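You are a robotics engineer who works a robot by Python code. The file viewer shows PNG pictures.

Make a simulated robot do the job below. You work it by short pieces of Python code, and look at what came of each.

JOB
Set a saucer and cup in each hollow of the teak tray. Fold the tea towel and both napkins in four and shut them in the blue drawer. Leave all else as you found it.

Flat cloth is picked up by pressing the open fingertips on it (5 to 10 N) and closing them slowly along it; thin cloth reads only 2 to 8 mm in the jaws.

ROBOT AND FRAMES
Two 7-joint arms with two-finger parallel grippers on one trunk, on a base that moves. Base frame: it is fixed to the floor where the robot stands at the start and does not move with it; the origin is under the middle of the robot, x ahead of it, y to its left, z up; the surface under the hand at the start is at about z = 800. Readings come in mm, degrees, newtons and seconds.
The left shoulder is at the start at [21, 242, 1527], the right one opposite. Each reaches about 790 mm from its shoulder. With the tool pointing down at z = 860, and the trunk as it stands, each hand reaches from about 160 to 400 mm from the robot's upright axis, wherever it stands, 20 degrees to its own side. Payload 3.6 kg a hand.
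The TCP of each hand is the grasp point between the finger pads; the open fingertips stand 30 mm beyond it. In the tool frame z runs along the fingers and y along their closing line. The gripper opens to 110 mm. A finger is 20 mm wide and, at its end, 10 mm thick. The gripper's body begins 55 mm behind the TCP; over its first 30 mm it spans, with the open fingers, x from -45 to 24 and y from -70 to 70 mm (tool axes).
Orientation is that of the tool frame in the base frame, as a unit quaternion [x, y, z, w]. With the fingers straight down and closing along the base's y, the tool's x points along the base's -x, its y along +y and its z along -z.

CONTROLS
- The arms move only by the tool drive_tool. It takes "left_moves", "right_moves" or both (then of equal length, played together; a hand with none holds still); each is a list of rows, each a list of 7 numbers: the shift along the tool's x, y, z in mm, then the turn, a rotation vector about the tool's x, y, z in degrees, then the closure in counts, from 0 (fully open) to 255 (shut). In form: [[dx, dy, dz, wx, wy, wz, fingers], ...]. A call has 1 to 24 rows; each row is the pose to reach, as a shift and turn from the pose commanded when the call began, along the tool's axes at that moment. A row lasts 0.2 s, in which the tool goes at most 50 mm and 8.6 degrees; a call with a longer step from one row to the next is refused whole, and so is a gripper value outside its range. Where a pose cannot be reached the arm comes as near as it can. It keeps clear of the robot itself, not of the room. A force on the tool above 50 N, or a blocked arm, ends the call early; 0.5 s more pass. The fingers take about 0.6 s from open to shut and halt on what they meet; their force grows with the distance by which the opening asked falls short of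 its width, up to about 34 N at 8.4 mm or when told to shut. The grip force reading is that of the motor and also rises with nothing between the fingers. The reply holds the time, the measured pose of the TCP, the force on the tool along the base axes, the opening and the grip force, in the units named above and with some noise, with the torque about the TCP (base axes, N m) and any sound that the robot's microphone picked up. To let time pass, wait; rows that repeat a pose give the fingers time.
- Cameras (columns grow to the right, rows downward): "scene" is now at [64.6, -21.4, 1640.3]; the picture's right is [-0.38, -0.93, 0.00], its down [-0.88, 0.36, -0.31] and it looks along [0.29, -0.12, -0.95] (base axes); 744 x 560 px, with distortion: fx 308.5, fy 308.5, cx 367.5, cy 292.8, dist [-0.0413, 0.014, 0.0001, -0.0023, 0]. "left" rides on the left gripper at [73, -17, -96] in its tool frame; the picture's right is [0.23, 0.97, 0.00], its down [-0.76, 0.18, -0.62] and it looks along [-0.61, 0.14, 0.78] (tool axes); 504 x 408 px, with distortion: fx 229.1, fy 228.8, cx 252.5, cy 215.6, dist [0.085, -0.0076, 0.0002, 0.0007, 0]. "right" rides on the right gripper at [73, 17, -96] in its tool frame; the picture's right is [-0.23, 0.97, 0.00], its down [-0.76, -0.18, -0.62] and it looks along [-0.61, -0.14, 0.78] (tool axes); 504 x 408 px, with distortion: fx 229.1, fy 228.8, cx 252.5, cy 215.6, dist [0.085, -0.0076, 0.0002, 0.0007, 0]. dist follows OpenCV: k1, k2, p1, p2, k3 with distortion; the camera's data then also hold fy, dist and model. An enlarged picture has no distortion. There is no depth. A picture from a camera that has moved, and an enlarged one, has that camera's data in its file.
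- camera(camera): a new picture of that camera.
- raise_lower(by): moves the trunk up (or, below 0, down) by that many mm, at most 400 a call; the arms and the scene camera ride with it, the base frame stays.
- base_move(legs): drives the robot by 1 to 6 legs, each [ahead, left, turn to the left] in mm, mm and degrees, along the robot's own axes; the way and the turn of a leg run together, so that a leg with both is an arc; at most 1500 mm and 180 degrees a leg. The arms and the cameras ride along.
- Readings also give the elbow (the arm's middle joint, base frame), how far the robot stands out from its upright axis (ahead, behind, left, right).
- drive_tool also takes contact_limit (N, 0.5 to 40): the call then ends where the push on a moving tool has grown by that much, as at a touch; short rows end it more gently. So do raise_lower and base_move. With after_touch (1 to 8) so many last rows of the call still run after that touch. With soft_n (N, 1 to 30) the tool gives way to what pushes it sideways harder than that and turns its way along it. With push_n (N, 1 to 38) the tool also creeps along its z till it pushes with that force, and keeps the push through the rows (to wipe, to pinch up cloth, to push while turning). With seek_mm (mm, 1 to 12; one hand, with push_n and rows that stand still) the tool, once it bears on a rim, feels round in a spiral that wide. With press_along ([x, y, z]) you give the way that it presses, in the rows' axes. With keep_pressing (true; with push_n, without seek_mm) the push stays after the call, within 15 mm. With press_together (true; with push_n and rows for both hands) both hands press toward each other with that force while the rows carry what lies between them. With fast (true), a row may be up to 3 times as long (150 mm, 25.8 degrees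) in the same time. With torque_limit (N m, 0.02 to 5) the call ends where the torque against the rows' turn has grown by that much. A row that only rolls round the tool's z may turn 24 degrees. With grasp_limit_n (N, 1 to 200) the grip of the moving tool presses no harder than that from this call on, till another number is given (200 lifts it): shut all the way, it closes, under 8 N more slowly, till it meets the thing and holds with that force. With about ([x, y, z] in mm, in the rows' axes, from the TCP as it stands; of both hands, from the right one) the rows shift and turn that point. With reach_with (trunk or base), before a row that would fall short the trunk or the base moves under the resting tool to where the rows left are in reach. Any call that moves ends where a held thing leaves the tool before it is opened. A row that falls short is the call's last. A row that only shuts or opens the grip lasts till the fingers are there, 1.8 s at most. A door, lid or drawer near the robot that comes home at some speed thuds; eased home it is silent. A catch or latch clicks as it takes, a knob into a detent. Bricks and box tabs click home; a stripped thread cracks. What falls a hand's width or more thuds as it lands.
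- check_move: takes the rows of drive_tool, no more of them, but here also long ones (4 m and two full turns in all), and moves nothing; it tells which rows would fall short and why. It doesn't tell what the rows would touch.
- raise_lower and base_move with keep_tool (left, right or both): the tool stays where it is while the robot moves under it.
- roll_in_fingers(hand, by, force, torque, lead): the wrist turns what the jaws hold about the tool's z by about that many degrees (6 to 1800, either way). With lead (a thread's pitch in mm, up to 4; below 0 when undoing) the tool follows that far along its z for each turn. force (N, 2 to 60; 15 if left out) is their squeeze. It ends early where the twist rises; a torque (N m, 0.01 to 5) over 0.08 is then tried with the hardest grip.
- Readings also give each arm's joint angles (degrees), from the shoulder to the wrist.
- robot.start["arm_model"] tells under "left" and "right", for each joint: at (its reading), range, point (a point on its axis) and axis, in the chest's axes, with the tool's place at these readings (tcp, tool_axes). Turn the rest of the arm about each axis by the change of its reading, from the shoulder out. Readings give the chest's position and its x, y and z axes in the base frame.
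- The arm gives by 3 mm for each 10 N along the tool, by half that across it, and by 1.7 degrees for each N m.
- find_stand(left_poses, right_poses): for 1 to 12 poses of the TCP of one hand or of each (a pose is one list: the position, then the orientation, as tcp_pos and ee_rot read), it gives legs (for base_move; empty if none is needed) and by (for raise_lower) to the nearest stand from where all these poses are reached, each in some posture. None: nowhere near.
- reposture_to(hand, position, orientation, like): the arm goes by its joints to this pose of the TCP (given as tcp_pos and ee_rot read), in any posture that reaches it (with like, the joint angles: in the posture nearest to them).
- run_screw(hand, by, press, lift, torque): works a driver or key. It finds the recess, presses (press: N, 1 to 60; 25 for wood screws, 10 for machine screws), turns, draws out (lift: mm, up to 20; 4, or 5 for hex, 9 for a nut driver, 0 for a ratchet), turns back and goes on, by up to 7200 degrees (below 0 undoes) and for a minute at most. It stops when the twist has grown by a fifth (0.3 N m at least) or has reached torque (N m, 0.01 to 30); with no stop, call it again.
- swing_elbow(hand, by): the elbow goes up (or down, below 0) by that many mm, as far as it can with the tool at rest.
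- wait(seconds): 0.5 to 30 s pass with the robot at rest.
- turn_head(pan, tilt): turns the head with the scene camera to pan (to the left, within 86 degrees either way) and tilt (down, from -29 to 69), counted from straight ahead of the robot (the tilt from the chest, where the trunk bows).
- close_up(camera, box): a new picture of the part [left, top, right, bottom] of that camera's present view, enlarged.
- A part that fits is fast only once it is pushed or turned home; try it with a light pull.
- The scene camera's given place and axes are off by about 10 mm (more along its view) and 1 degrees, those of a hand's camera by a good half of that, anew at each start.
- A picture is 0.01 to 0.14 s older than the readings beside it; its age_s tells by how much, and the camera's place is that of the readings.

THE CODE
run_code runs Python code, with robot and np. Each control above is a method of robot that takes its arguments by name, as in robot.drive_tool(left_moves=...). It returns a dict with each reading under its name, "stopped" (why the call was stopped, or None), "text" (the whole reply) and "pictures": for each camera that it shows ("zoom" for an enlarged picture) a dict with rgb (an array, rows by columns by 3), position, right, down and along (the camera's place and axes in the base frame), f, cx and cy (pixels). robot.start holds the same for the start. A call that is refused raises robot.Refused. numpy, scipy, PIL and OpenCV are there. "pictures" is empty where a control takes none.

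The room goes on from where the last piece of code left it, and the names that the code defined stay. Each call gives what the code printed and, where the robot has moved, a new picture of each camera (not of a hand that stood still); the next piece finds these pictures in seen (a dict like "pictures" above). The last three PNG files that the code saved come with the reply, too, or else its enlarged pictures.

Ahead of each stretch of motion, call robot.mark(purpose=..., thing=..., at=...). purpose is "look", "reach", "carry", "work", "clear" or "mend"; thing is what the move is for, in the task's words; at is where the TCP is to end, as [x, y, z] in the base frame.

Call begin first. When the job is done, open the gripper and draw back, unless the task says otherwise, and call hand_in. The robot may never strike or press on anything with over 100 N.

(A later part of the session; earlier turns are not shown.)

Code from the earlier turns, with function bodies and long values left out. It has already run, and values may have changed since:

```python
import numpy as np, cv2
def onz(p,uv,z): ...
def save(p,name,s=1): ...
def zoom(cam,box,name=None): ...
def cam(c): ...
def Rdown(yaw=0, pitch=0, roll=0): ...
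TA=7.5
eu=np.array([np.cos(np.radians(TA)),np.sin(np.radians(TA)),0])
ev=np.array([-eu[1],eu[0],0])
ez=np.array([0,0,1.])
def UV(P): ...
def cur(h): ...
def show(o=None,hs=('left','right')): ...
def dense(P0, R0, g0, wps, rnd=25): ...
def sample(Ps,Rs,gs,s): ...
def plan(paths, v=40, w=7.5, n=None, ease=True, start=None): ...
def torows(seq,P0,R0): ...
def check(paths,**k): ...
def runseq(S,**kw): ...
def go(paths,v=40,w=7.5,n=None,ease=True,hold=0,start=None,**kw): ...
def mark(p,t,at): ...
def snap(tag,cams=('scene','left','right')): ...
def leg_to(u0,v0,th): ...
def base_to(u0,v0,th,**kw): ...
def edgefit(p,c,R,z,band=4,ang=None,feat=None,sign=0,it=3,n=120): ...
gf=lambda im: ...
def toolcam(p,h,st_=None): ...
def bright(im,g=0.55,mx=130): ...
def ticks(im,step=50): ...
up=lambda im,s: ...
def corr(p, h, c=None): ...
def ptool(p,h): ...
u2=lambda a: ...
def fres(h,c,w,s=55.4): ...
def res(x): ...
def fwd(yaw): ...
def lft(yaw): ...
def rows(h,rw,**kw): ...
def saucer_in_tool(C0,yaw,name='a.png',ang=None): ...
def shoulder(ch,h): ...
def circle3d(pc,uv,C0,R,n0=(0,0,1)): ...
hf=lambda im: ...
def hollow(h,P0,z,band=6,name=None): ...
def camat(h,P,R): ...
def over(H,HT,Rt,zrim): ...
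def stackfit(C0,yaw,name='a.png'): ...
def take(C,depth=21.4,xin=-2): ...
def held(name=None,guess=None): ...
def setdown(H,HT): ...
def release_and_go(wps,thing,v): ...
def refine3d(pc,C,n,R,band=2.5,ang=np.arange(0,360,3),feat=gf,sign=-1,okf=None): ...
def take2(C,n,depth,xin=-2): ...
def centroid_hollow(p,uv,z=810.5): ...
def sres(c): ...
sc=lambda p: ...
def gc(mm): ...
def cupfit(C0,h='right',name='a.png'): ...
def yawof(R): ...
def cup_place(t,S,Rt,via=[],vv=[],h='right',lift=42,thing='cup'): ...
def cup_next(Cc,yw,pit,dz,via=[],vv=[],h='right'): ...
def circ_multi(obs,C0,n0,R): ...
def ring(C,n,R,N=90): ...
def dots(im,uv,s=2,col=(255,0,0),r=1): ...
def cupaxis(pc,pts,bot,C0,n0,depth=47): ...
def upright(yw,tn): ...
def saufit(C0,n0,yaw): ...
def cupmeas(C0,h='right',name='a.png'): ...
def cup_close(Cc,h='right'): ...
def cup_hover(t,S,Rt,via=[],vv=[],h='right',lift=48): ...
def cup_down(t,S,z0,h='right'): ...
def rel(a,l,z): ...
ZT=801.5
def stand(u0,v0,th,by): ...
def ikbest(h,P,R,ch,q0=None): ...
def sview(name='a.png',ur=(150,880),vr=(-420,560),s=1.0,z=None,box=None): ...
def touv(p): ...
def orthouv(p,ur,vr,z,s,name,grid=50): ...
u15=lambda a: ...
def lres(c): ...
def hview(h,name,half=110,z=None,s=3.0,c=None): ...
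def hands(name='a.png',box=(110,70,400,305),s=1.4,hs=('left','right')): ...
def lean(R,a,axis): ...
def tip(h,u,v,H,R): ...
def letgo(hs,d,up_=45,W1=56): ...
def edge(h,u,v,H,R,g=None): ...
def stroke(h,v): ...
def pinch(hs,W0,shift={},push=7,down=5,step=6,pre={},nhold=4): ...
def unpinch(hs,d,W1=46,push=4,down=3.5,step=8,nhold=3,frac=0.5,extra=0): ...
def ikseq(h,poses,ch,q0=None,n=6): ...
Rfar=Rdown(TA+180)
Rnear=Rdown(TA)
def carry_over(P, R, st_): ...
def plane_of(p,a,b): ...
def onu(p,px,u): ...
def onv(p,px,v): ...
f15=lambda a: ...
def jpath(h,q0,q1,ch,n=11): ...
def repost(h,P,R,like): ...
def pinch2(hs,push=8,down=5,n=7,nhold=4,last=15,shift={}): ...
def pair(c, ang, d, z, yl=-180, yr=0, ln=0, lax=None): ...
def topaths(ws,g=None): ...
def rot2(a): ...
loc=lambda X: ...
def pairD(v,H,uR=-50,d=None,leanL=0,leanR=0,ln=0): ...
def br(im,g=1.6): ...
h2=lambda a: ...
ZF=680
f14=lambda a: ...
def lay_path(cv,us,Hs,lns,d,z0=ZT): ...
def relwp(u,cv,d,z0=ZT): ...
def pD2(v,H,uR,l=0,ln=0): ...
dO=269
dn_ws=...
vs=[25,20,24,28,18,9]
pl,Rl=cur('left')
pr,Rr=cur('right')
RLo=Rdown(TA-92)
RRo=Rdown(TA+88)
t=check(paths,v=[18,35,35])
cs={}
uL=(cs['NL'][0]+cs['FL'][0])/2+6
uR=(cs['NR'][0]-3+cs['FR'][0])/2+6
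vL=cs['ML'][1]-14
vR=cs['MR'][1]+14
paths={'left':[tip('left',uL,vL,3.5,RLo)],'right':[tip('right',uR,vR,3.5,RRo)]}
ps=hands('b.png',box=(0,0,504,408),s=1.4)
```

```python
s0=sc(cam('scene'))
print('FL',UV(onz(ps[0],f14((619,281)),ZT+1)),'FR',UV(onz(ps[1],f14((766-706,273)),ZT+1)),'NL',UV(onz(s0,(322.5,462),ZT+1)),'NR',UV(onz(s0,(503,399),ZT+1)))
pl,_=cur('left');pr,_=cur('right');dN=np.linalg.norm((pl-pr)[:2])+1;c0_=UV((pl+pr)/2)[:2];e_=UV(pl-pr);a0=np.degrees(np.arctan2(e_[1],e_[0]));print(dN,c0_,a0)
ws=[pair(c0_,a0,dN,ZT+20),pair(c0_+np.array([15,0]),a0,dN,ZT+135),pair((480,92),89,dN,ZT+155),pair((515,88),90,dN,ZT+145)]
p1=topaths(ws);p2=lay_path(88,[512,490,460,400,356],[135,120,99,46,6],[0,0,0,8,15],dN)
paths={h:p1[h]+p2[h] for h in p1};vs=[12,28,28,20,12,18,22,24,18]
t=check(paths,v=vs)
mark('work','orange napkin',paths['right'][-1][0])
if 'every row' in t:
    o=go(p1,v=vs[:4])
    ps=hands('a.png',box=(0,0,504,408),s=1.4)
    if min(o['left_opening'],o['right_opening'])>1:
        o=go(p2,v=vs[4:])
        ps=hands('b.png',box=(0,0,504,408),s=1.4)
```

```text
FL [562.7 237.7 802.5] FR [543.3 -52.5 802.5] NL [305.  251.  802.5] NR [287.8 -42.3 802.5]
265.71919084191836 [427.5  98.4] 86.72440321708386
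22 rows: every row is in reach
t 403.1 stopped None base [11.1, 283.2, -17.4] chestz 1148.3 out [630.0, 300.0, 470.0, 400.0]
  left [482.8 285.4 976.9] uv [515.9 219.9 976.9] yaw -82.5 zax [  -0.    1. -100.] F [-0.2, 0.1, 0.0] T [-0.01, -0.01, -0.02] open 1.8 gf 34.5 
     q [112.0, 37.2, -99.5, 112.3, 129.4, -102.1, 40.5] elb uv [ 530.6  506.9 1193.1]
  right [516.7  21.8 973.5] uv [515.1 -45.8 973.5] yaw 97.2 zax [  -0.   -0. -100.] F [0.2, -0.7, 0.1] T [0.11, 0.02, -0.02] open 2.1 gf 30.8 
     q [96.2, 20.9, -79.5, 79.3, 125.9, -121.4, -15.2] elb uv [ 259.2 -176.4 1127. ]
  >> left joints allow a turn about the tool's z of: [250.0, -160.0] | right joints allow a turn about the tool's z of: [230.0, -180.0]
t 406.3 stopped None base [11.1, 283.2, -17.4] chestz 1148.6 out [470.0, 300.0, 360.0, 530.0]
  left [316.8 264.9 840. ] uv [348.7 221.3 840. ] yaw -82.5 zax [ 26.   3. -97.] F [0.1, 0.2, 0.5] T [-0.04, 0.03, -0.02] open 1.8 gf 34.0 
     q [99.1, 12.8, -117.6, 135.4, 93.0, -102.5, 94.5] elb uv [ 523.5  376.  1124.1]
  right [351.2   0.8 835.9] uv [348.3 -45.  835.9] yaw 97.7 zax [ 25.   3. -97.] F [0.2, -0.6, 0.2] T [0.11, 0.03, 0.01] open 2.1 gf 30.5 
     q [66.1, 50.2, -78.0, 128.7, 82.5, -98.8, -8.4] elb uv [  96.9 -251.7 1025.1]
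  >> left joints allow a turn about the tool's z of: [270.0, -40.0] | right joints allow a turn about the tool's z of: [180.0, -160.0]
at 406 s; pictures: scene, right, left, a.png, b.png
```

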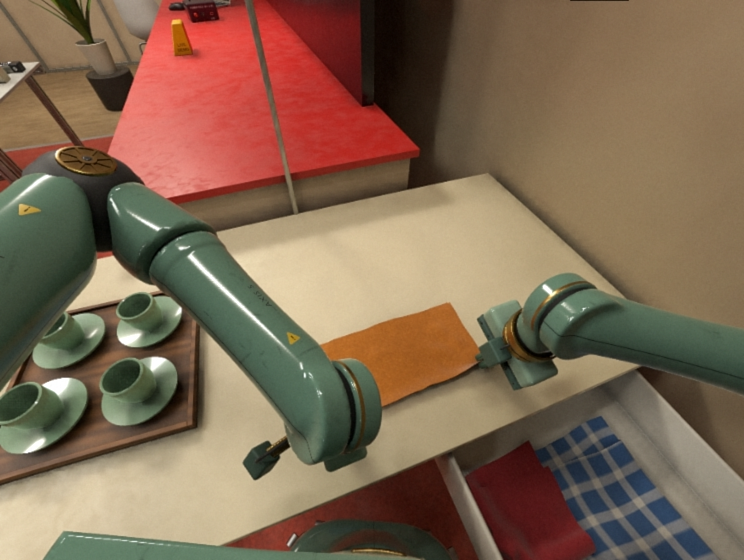

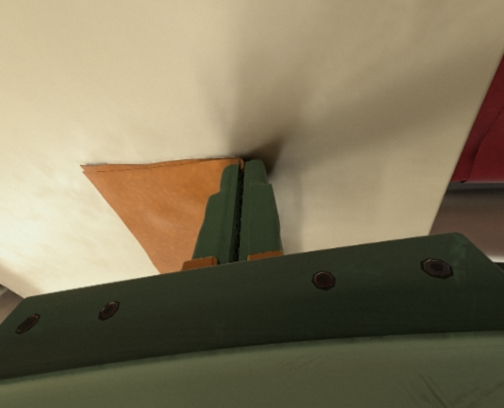

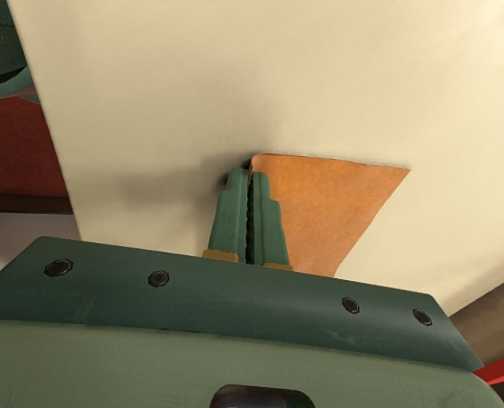

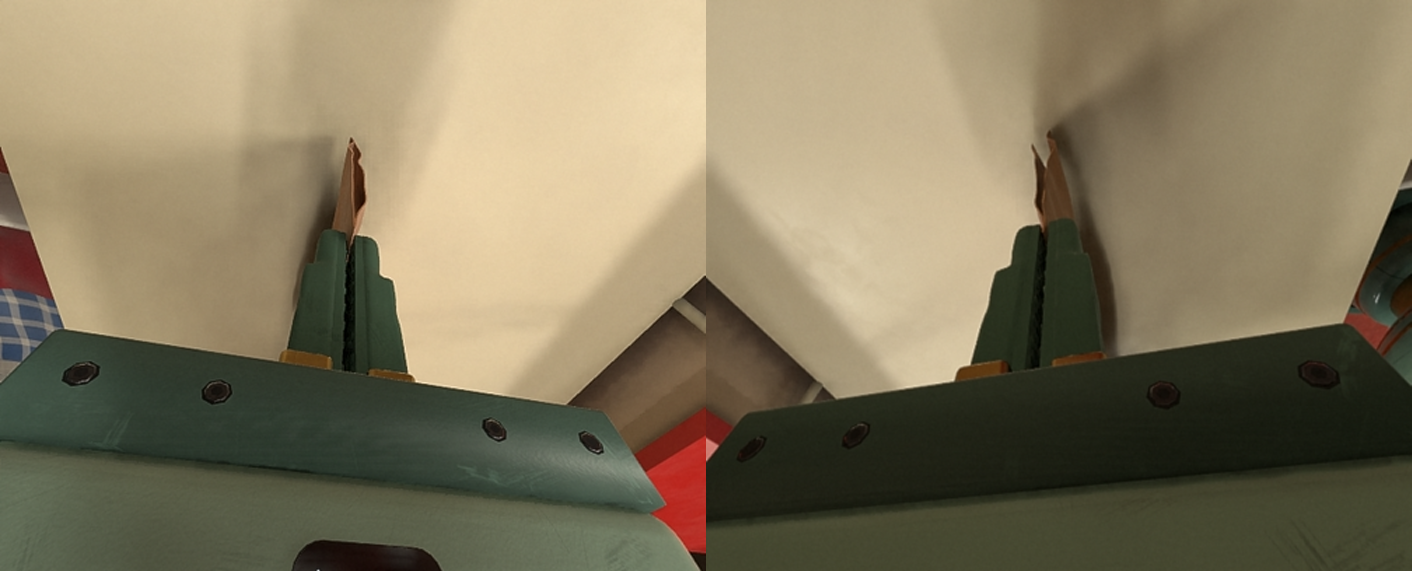

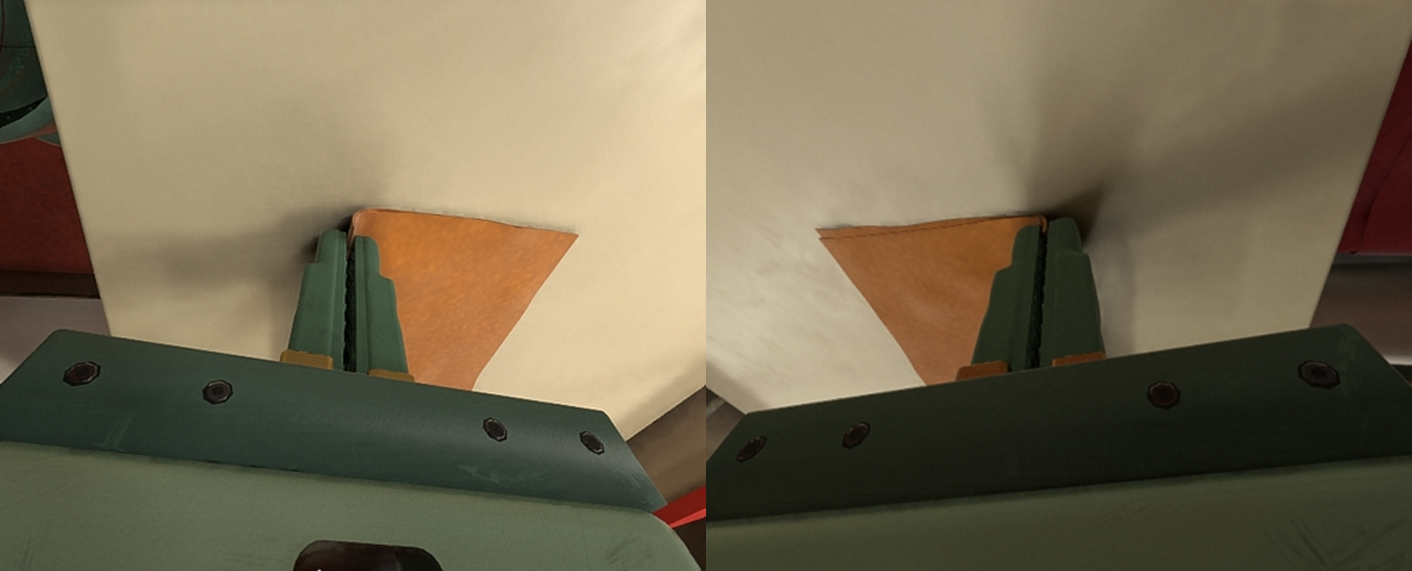

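```python
ws,gs=relwp(356,88,dN)
for s in (0.25,0.5,0.75,1): ws.append(pair((341+(417-341)*s,88),90*(1-s),dN+(136-dN)*min(1,s*1.1),ZT+62-16*s));gs.append(gc(34+30*s))
paths={h:[w_[h]+(g_,) for w_,g_ in zip(ws,gs)] for h in ('left','right')}
vs=[7,9,13,28,45,45,45,45]
t=check(paths,v=vs,w=8.3)
mark('reach','orange napkin',tip('right',355,88,0,Rnear)[0])
if 'every row' in t:
    o=go(paths,v=vs,w=8.3)
    ps=hands('b.png',box=(0,0,504,408),s=1.4)
    za=corr(zoom('left',(160,110,350,230)),'left');zb=corr(zoom('right',(150,100,340,220)),'right')
    save(np.hstack([up(br(za['rgb'],1.2),1.4),up(br(zb['rgb'],1.3),1.4)]),'a.png')
```

```text
16 rows: every row is in reach
t 410.1 stopped None base [11.1, 283.2, -17.4] chestz 1148.3 out [570.0, 300.0, 340.0, 400.0]
  left [468.7 149.8 880.9] uv [484.2  87.3 880.9] yaw -172.4 zax [  -0.    1. -100.] F [-0.1, 0.5, 0.6] T [-0.07, -0.02, -0.01] open 62.9 gf 0.1 
     q [89.5, 12.6, -89.2, 90.2, 113.4, -107.7, -43.0] elb uv [ 517.4  373.5 1085. ]
  right [334.6 131.8 877.6] uv [348.9  87.  877.6] yaw 7.5 zax [   0.    1. -100.] F [0.1, -0.6, 0.7] T [0.08, 0.02, -0.01] open 64.0 gf 0.0 
     q [91.8, 23.2, -96.9, 122.4, 109.6, -103.0, 107.6] elb uv [ 248.  -184.1 1096. ]
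  >> left joints allow a turn about the tool's z of: [140.0, -250.0] | right joints allow a turn about the tool's z of: [70.0, -300.0]
at 410 s; pictures: scene, right, left, b.png, a.png
```

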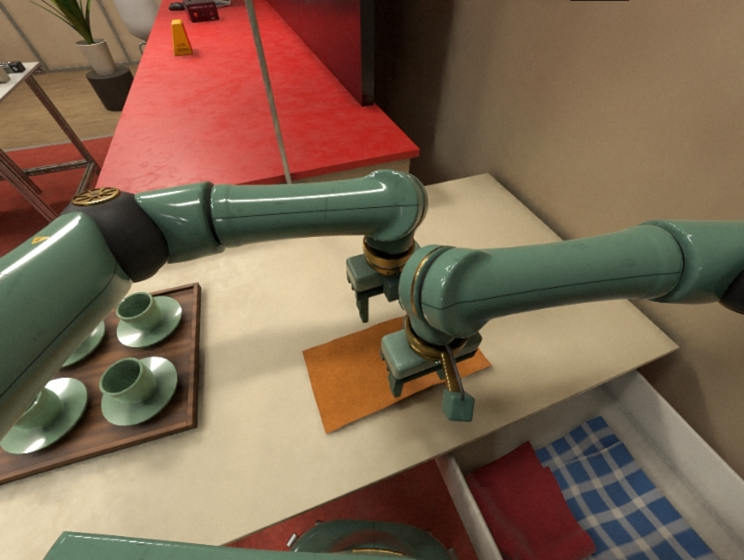

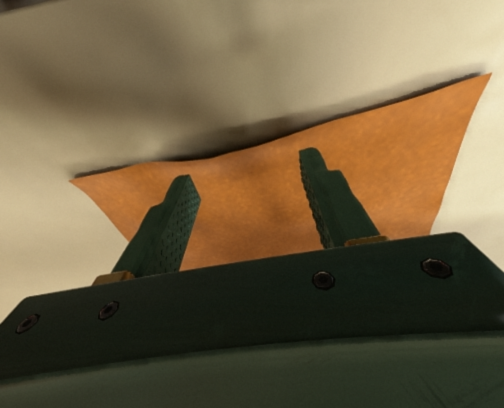

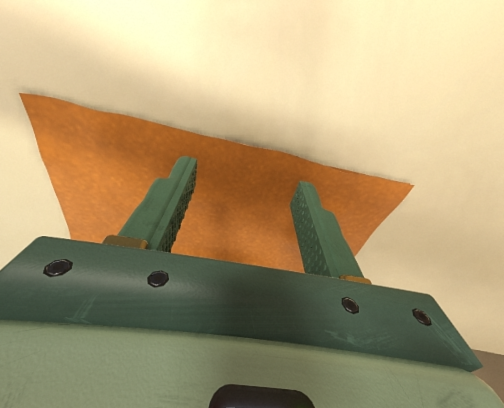

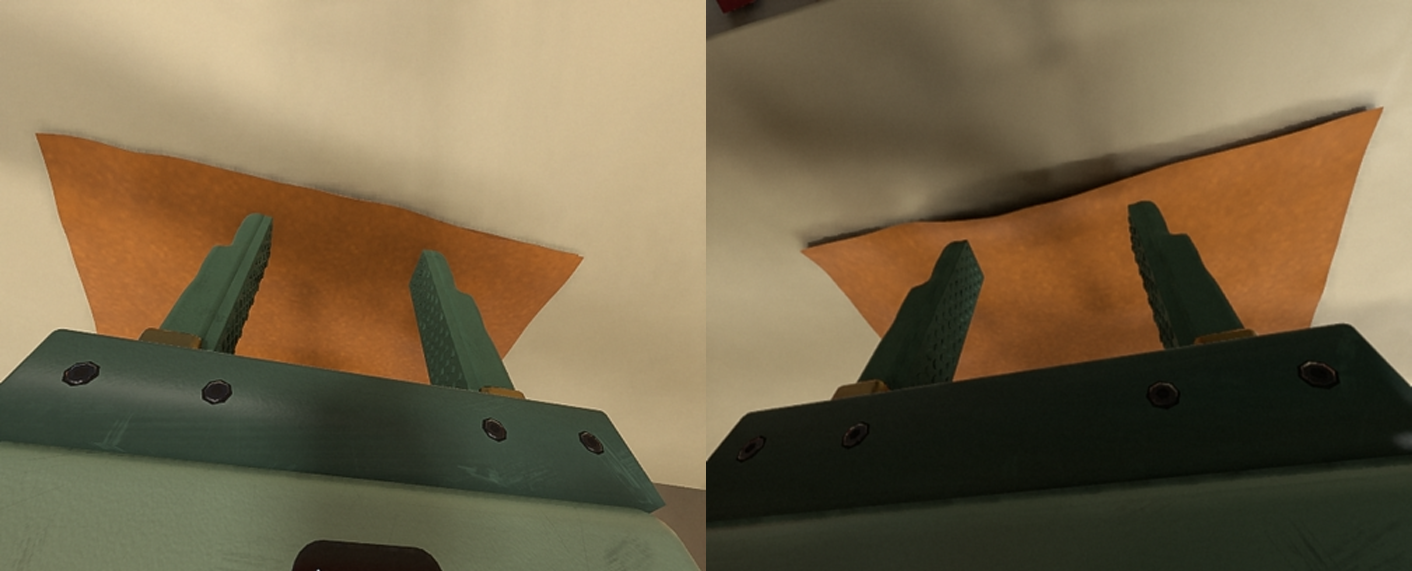

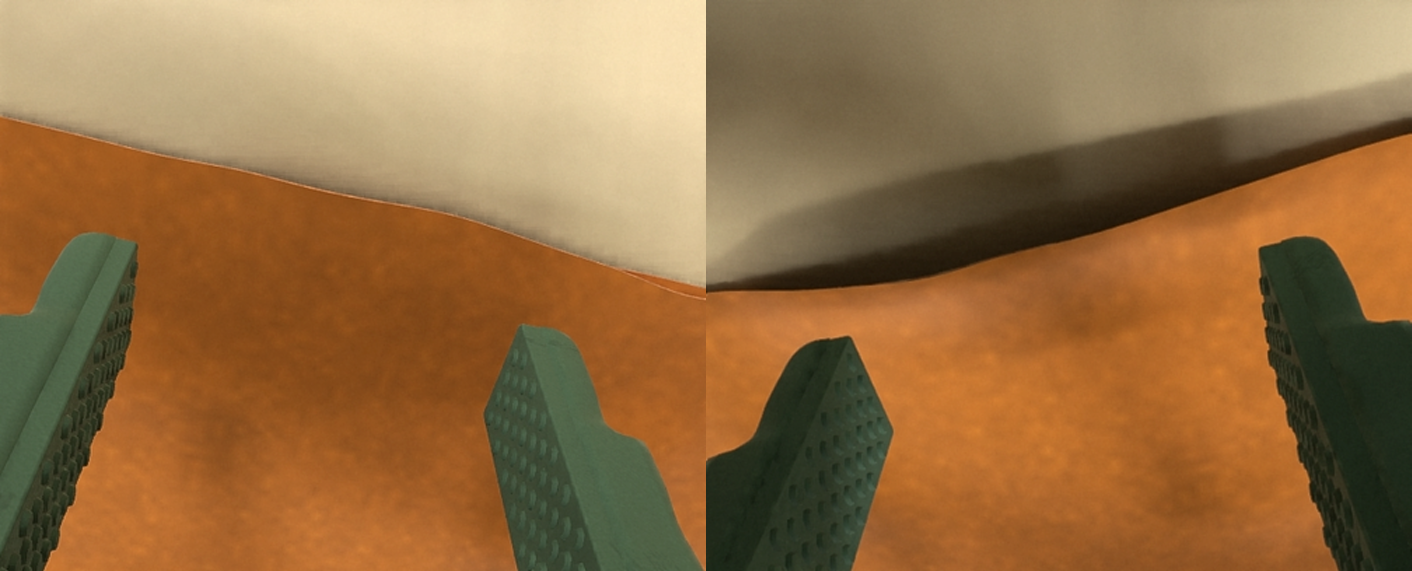

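```python
cs={}
for nm,i,px,dz in (('FL',0,(36,133),2),('FR',0,(582,257),2),('FM',0,(345,196),2),('NR',1,(801-706,251),5),('NL',1,(1383-706,108),5),('NM',1,(1045-706,203),6)):
    cs[nm]=UV(onz(ps[i],f14(px),ZT+dz));print(nm,cs[nm])
vF=(cs['FL'][1]+cs['FR'][1])/2;vN=(cs['NL'][1]+cs['NR'][1])/2;uF=cs['FM'][0]-13;uN=cs['NM'][0]+10;print(uF,vF,uN,vN)
for l in (0,4,8):
    paths={'left':[tip('left',uF,vF,4.5,Rfar)],'right':[tip('right',uN,vN,5,lean(Rnear,-l,ev))]}
    print(l,np.round(UV(paths['right'][0][1][:,2]),2));check(paths,v=20)
```

```text
FL [487.  240.7 803.5]
FR [486.4 -55.3 803.5]
FM [490.6  89.6 803.5]
NR [344.  -54.8 806.5]
NL [339.8 235.5 806.5]
NM [347.5  83.9 807.5]
477.58222812470035 92.70792182671687 357.4998211906135 90.3456013387449
0 [ 0.  0. -1.]
4 rows: every row is in reach
4 [ 0.1 -0.  -1. ]
4 rows: every row is in reach
8 [ 0.1 -0.  -1. ]
4 rows: every row is in reach
at 410 s; pictures: scene
```

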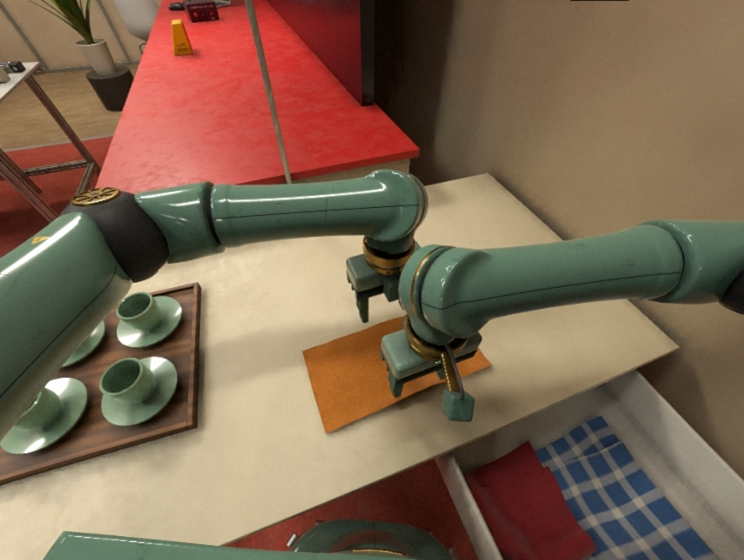

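```python
paths={'left':[tip('left',uF,vF,4.5,Rfar)],'right':[tip('right',uN,vN,5,Rnear)]}
o=go(paths,v=20)
o=pinch2(('left','right'),push=9,down={'left':6,'right':6},n=8,last=16)
ps=hands('b.png',box=(150,90,360,260))
```

```text
t 412.0 stopped None base [11.1, 283.2, -17.4] chestz 1148.4 out [560.0, 300.0, 340.0, 390.0]
  left [462.2 154.  839.7] uv [478.3  92.4 839.7] yaw -172.8 zax [   1.   -0. -100.] F [-0.1, 0.2, 0.3] T [-0.01, -0.02, -0.01] open 62.9 gf 0.1 
     q [84.2, 13.1, -90.3, 90.4, 106.2, -103.9, -45.0] elb uv [ 511.7  379.5 1058. ]
  right [342.9 137.  837. ] uv [357.8  91.1 837. ] yaw 7.6 zax [   0.   -0. -100.] F [-0.1, -0.6, 0.2] T [0.09, 0.0, 0.0] open 64.0 gf 0.1 
     q [85.5, 21.5, -97.9, 117.4, 103.1, -102.5, 104.9] elb uv [ 247.4 -173.6 1063. ]
  >> left joints allow a turn about the tool's z of: [130.0, -250.0] | right joints allow a turn about the tool's z of: [70.0, -300.0]
t 417.7 stopped None base [11.1, 283.2, -17.4] chestz 1148.7 out [560.0, 300.0, 340.0, 390.0]
  left [462.4 154.5 834.7] uv [478.6  92.8 834.7] yaw -172.8 zax [   1.   -0. -100.] F [-1.4, 1.7, 7.5] T [0.05, 0.02, -0.02] open 2.9 gf 34.2 
     q [83.6, 13.1, -90.4, 89.8, 105.3, -103.4, -45.7] elb uv [ 511.   379.5 1054. ]
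  right [342.7 137.1 831.5] uv [357.7  91.2 831.5] yaw 7.6 zax [   1.   -0. -100.] F [1.6, 0.1, 11.2] T [0.11, -0.11, 0.0] open 2.6 gf 34.2 
     q [84.9, 21.4, -98.4, 117.0, 101.8, -102.0, 104.5] elb uv [ 246.7 -172.6 1058.8]
  >> left joints allow a turn about the tool's z of: [130.0, -250.0] | right joints allow a turn about the tool's z of: [70.0, -280.0]
at 418 s; pictures: scene, right, left, b.png
```

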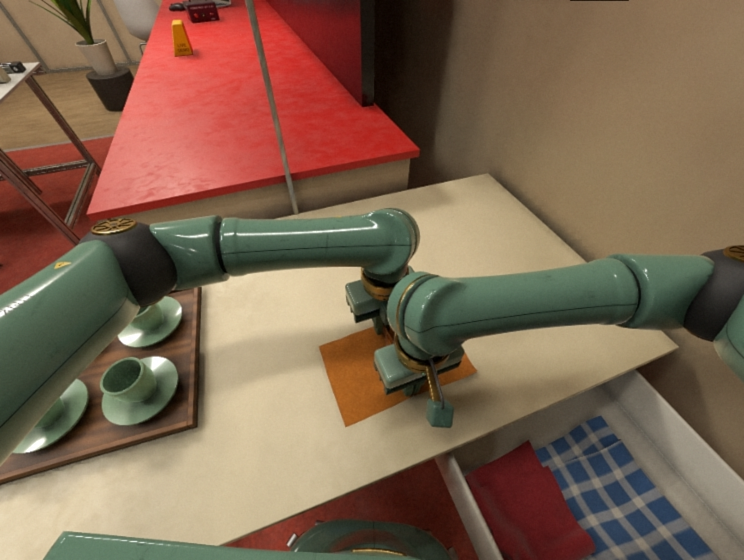

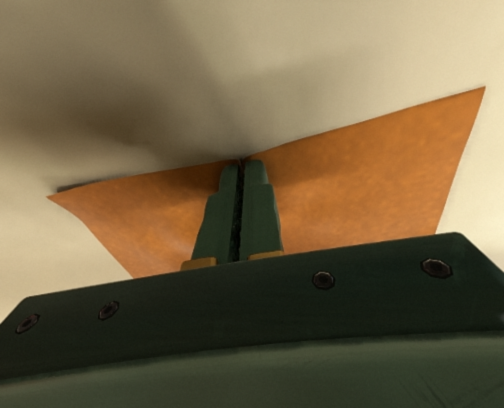

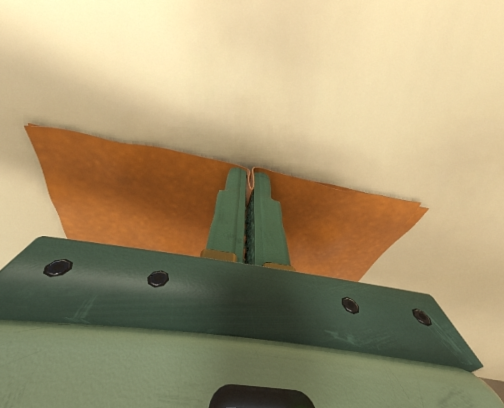

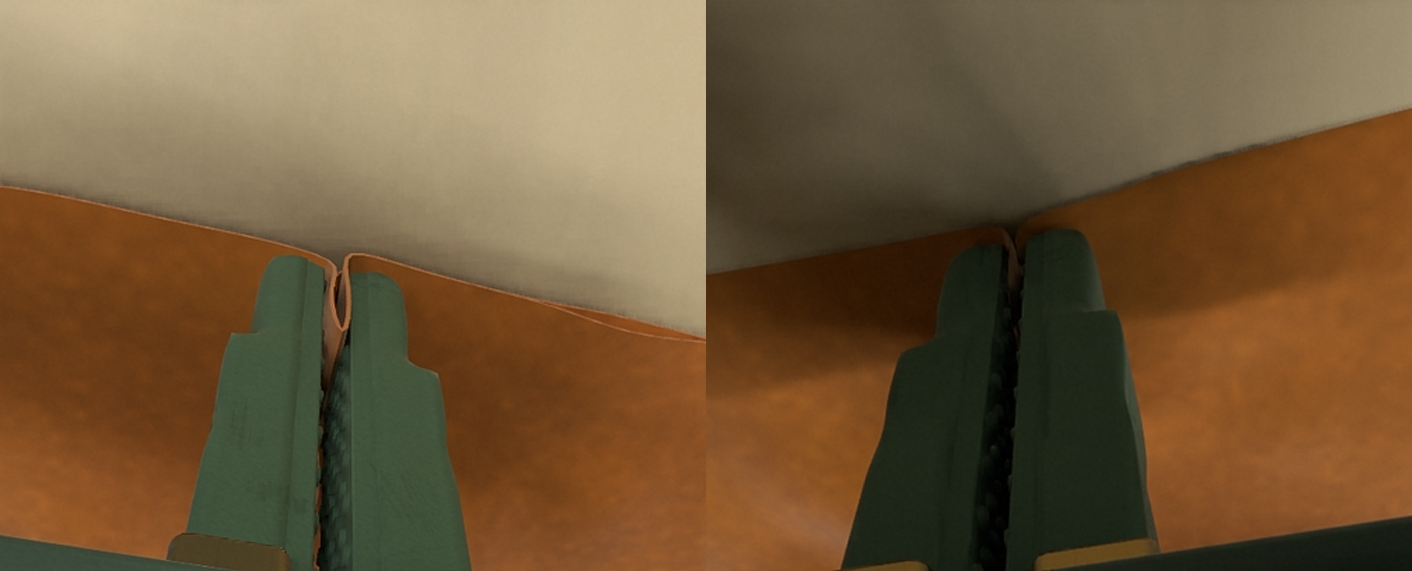

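```python
pl,_=cur('left');pr,_=cur('right');d2=np.linalg.norm((pl-pr)[:2])+1;c0_=UV((pl+pr)/2)[:2];e_=UV(pl-pr);a0=np.degrees(np.arctan2(e_[1],e_[0]));print(d2,c0_,a0)
SL3=(20,292,-80)
tgt=pairD(-110,ZT+160-ZF,uR=-45,d=d2);fin={h:carry_over(*tgt[h],SL3) for h in tgt}
c1_=UV((fin['left'][0]+fin['right'][0])/2)[:2];e_=UV(fin['left'][0]-fin['right'][0]);a1=np.degrees(np.arctan2(e_[1],e_[0]));print(c1_,a1)
ws=[pair(c0_,a0,d2,ZT+20,yl=-180-a0,yr=-a0),pair(c0_,a0,d2,ZT+140)]+[pair(c0_+(c1_-c0_)*s,a0+(a1-a0)*s,d2,ZT+160) for s in np.linspace(0.25,1,4)]
paths=topaths(ws);vs=[12,28]+[35]*4
t=check(paths,v=vs,w=7)
mark('carry','orange napkin',pairD(27,12,uR=-54,d=d2)['right'][0])
if 'every row' in t:
    o=go(paths,v=vs,w=7)
    ps=hands('b.png')
    p=sc(zoom('scene',(300,200,600,450)));save(up(br(p['rgb'],1.3),1.4),'a.png')
```

```text
121.95805057952941 [418.1  92. ] 0.7707791870769055
[374.8  46.4] 54.24062775635533
15 rows: every row is in reach
t 421.1 stopped None base [11.1, 283.2, -17.4] chestz 1148.8 out [470.0, 300.0, 330.0, 480.0]
  left [395.  148.6 990.8] uv [411.   95.8 990.8] yaw -118.2 zax [  -1.   -0. -100.] F [-0.1, -0.1, 0.1] T [-0.03, 0.01, -0.05] open 2.9 gf 34.0 
     q [114.6, 10.7, -98.0, 103.9, 132.4, -97.8, 20.1] elb uv [ 512.2  365.2 1216.9]
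  right [337.8  40.8 987.5] uv [340.2  -3.6 987.5] yaw 61.5 zax [  -0.   -0. -100.] F [0.5, 0.0, 0.7] T [0.05, 0.04, -0.04] open 2.6 gf 33.6 
     q [96.4, 39.3, -78.7, 126.6, 135.3, -123.0, 51.0] elb uv [ 183.1 -240.9 1131.9]
  >> left joints allow a turn about the tool's z of: [230.0, -190.0] | right joints allow a turn about the tool's z of: [170.0, -250.0]
at 422 s; pictures: scene, right, left, b.png, a.png
```

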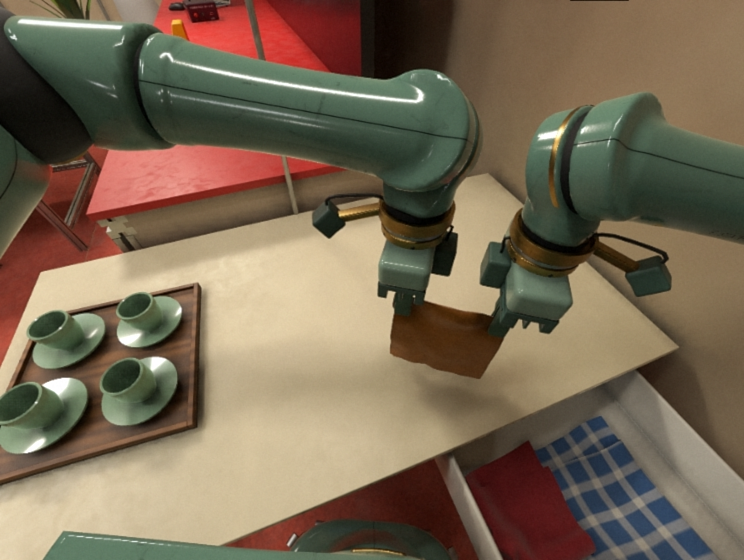

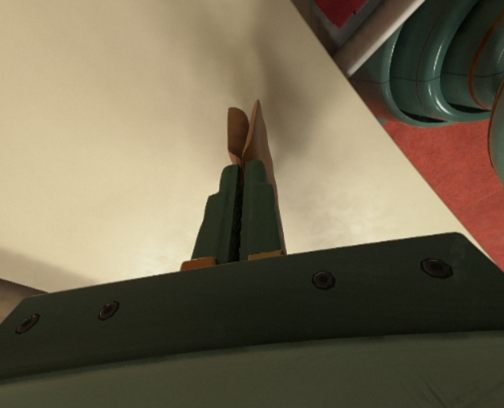

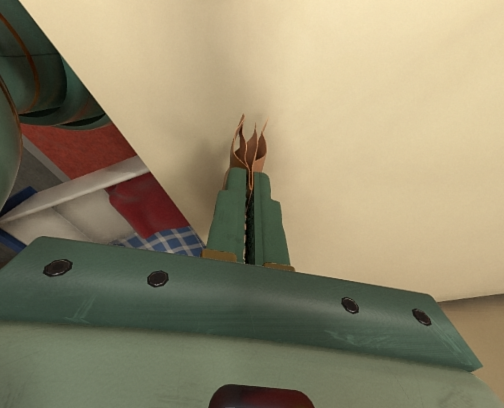

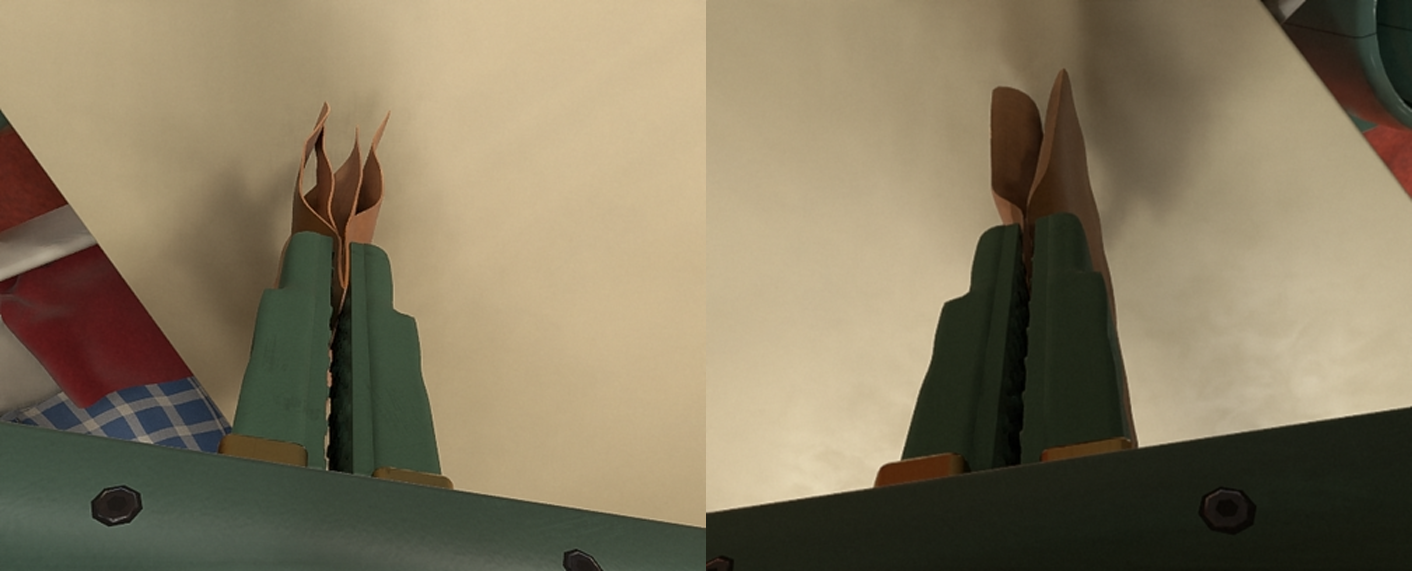

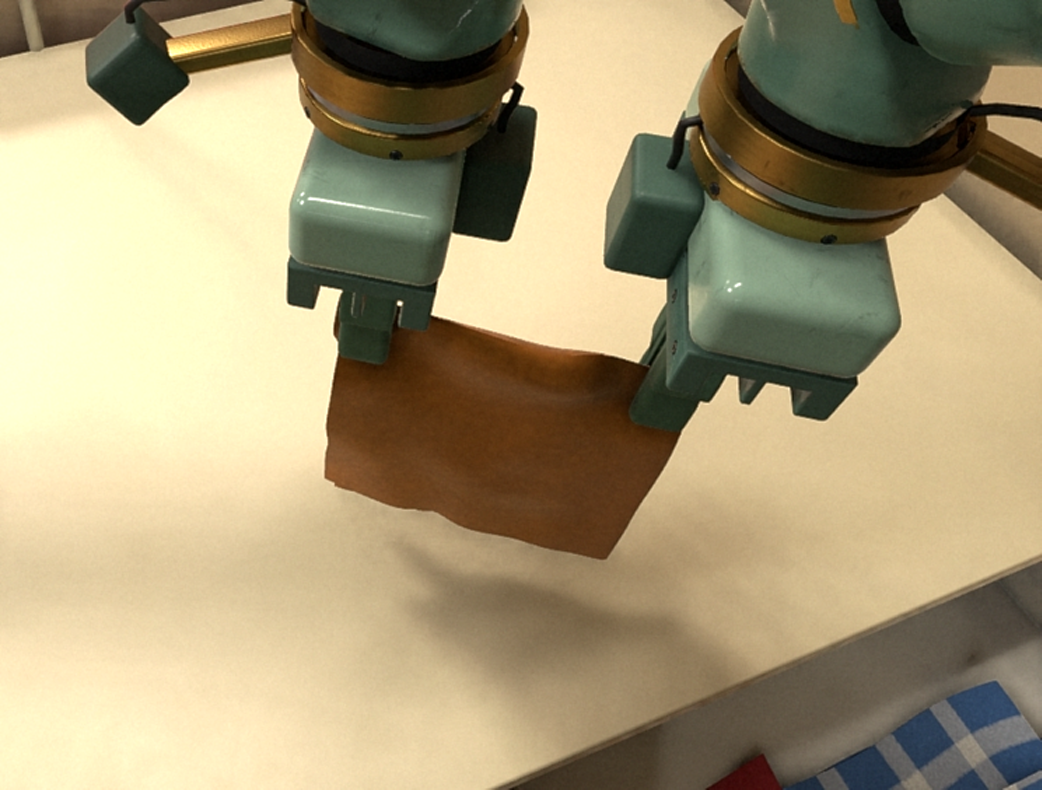

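```python
o=base_to(*SL3)
ps=hands('b.png',box=(0,0,504,408),s=1.4)
p=sview('a.png',ur=(-130,330),vr=(-350,120),s=1.7,z=ZF)
```

```text
t 424.4 stopped None base [-23.9, 296.1, -73.4] chestz 1148.8 out [470.0, 310.0, 320.0, 480.0]
  left [  82.  -102.6  991. ] uv [  67.9 -112.4  991. ] yaw -174.0 zax [  -0.    1. -100.] F [-0.1, -0.1, 0.0] T [0.01, 0.03, 0.02] open 2.9 gf 34.6 
     q [114.6, 10.7, -98.0, 103.8, 132.4, -97.8, 20.1] elb uv [ 348.1  -44.7 1217.2]
  right [ -39.2 -115.7  987.6] uv [ -54.  -109.6  987.6] yaw 6.2 zax [  -0.    0. -100.] F [-0.6, 0.2, 0.4] T [-0.01, -0.12, 0.02] open 2.6 gf 33.6 
     q [96.3, 39.3, -78.6, 126.6, 135.4, -123.0, 50.5] elb uv [-338.5 -112.7 1132. ]
base uv [ 15.  296.7   0. ] th -80.9
at 425 s; pictures: scene, right, left, b.png, a.png
```

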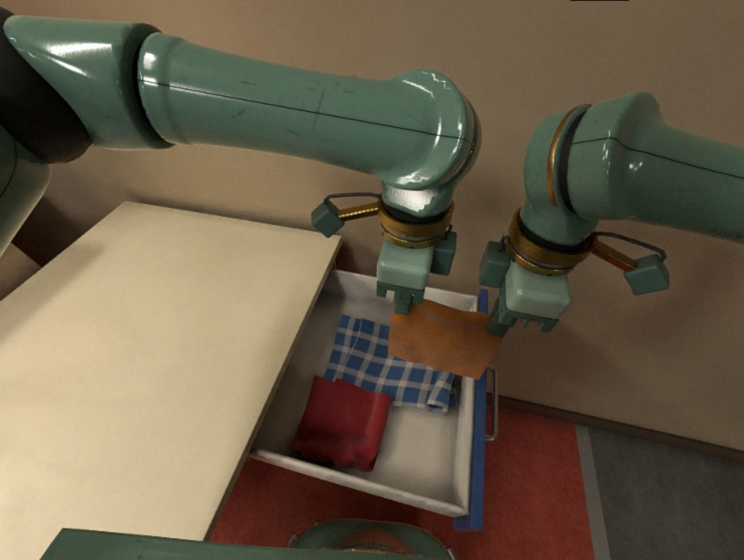

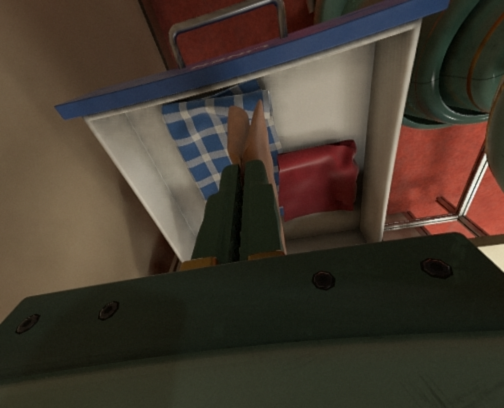

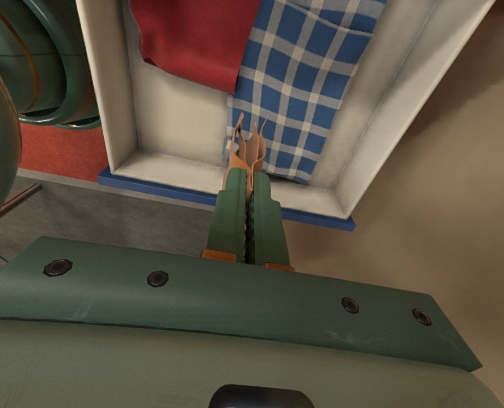

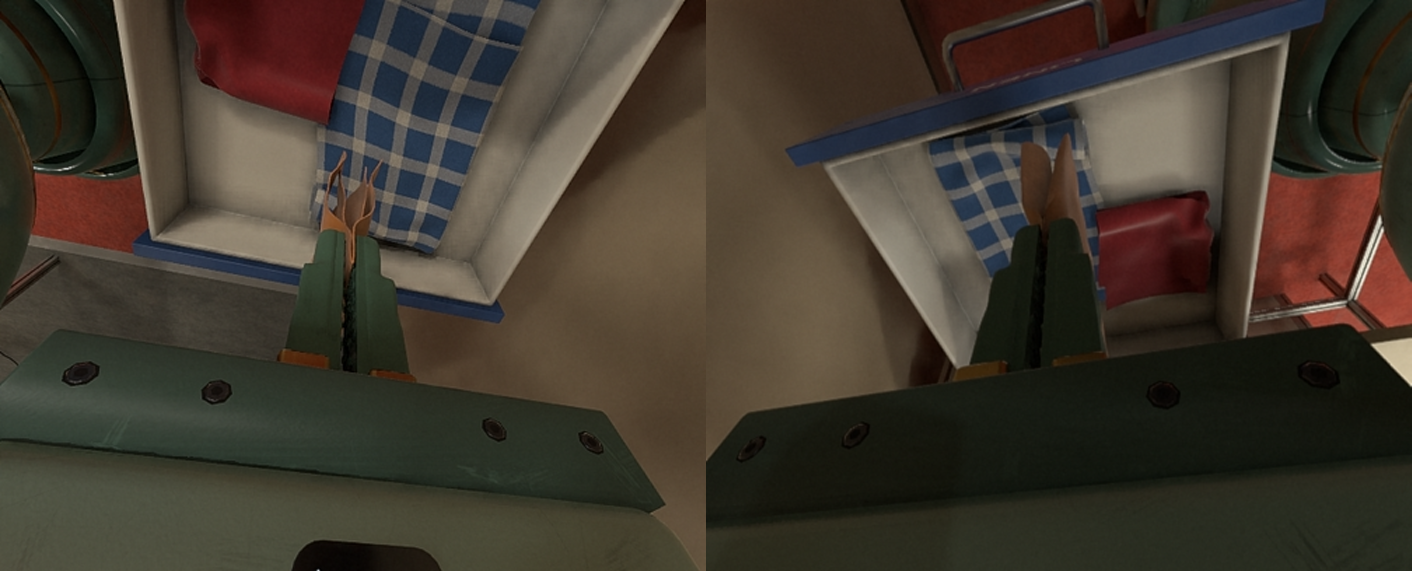

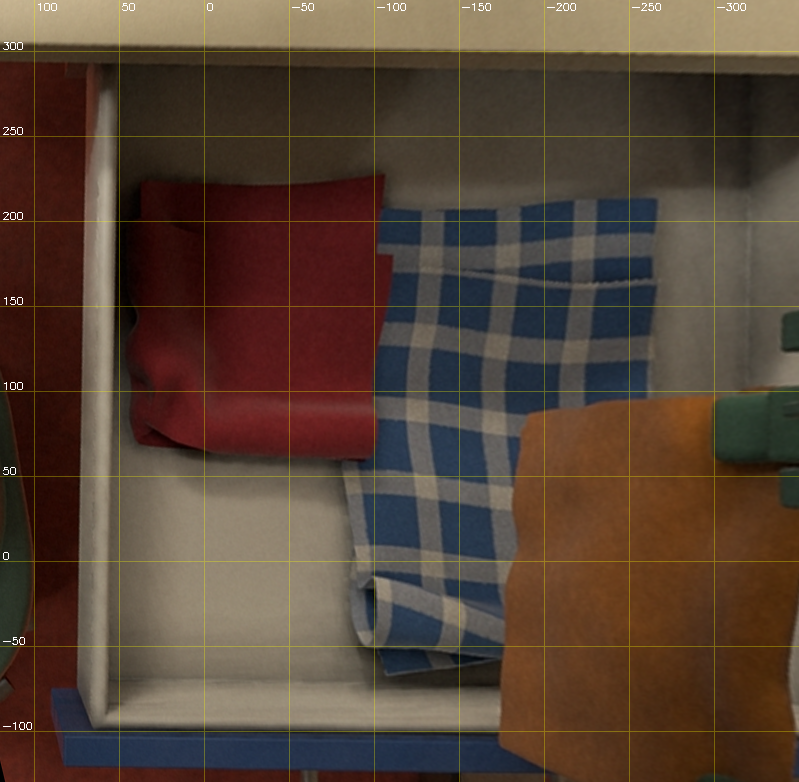

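```python
def pD3(v,H,dl=0):
    w_=pairD(v,H,uR=-52,d=d2);w_['left']=(w_['left'][0]+ez*dl,w_['left'][1]);return w_
ws=[pD3(-140,170),pD3(-138,134),pD3(-104,112),pD3(-45,66,4),pD3(0,30,8),pD3(26,14,8)]
vs=[40,22,18,22,20,14]
t=check(topaths(ws),v=vs)
if 'every row' in t:
    o=go(topaths(ws[:4]),v=vs[:4])
    ps=hands('a.png',box=(0,0,504,408),s=1.4)
    o=go(topaths(ws[4:]),v=vs[4:])
    ps=hands('b.png',box=(0,0,504,408),s=1.4)
```

```text
17 rows: every row is in reach
t 427.4 stopped None base [-23.9, 296.1, -73.3] chestz 1148.1 out [460.0, 310.0, 330.0, 470.0]
  left [ 76.  -34.9 783.1] uv [ 70.8 -44.5 783.1] yaw -173.3 zax [  -0.    0. -100.] F [0.1, 0.1, 0.3] T [-0.03, 0.03, 0.02] open 2.9 gf 34.0 
     q [89.8, 9.1, -112.8, 109.5, 95.3, -84.4, 29.8] elb uv [ 341.7  -46.1 1074.9]
  right [-44.6 -49.  776.2] uv [-50.6 -42.8 776.2] yaw 6.7 zax [  -0.    0. -100.] F [-0.2, -0.4, 0.3] T [0.05, -0.06, 0.03] open 2.6 gf 34.2 
     q [59.5, 37.7, -85.6, 127.3, 88.5, -112.9, 44.8] elb uv [-340.1  -55.1  972. ]
  >> left joints allow a turn about the tool's z of: [200.0, -140.0] | right joints allow a turn about the tool's z of: [120.0, -210.0]
t 429.2 stopped None base [-23.9, 296.1, -73.3] chestz 1148.6 out [450.0, 310.0, 330.0, 460.0]
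  left [ 65.7  33.4 735.2] uv [ 69.5  24.5 735.2] yaw -173.3 zax [   0.    0. -100.] F [-0.4, 0.0, 0.2] T [-0.02, 0.0, 0.02] open 2.9 gf 34.0 
     q [82.4, 7.2, -119.6, 114.9, 83.0, -84.2, 42.0] elb uv [ 331.1  -35.4 1034.2]
  right [-55.8  20.4 723.8] uv [-52.7  27.5 723.8] yaw 6.7 zax [  -0.    0. -100.] F [0.0, -0.3, 0.8] T [0.03, -0.09, 0.02] open 2.6 gf 34.0 
     q [47.8, 36.0, -91.5, 128.7, 72.8, -111.5, 49.2] elb uv [-339.   -16.   930.2]
  >> left joints allow a turn about the tool's z of: [220.0, -130.0] | right joints allow a turn about the tool's z of: [170.0, -240.0]
at 429 s; pictures: scene, right, left, a.png, b.png
```

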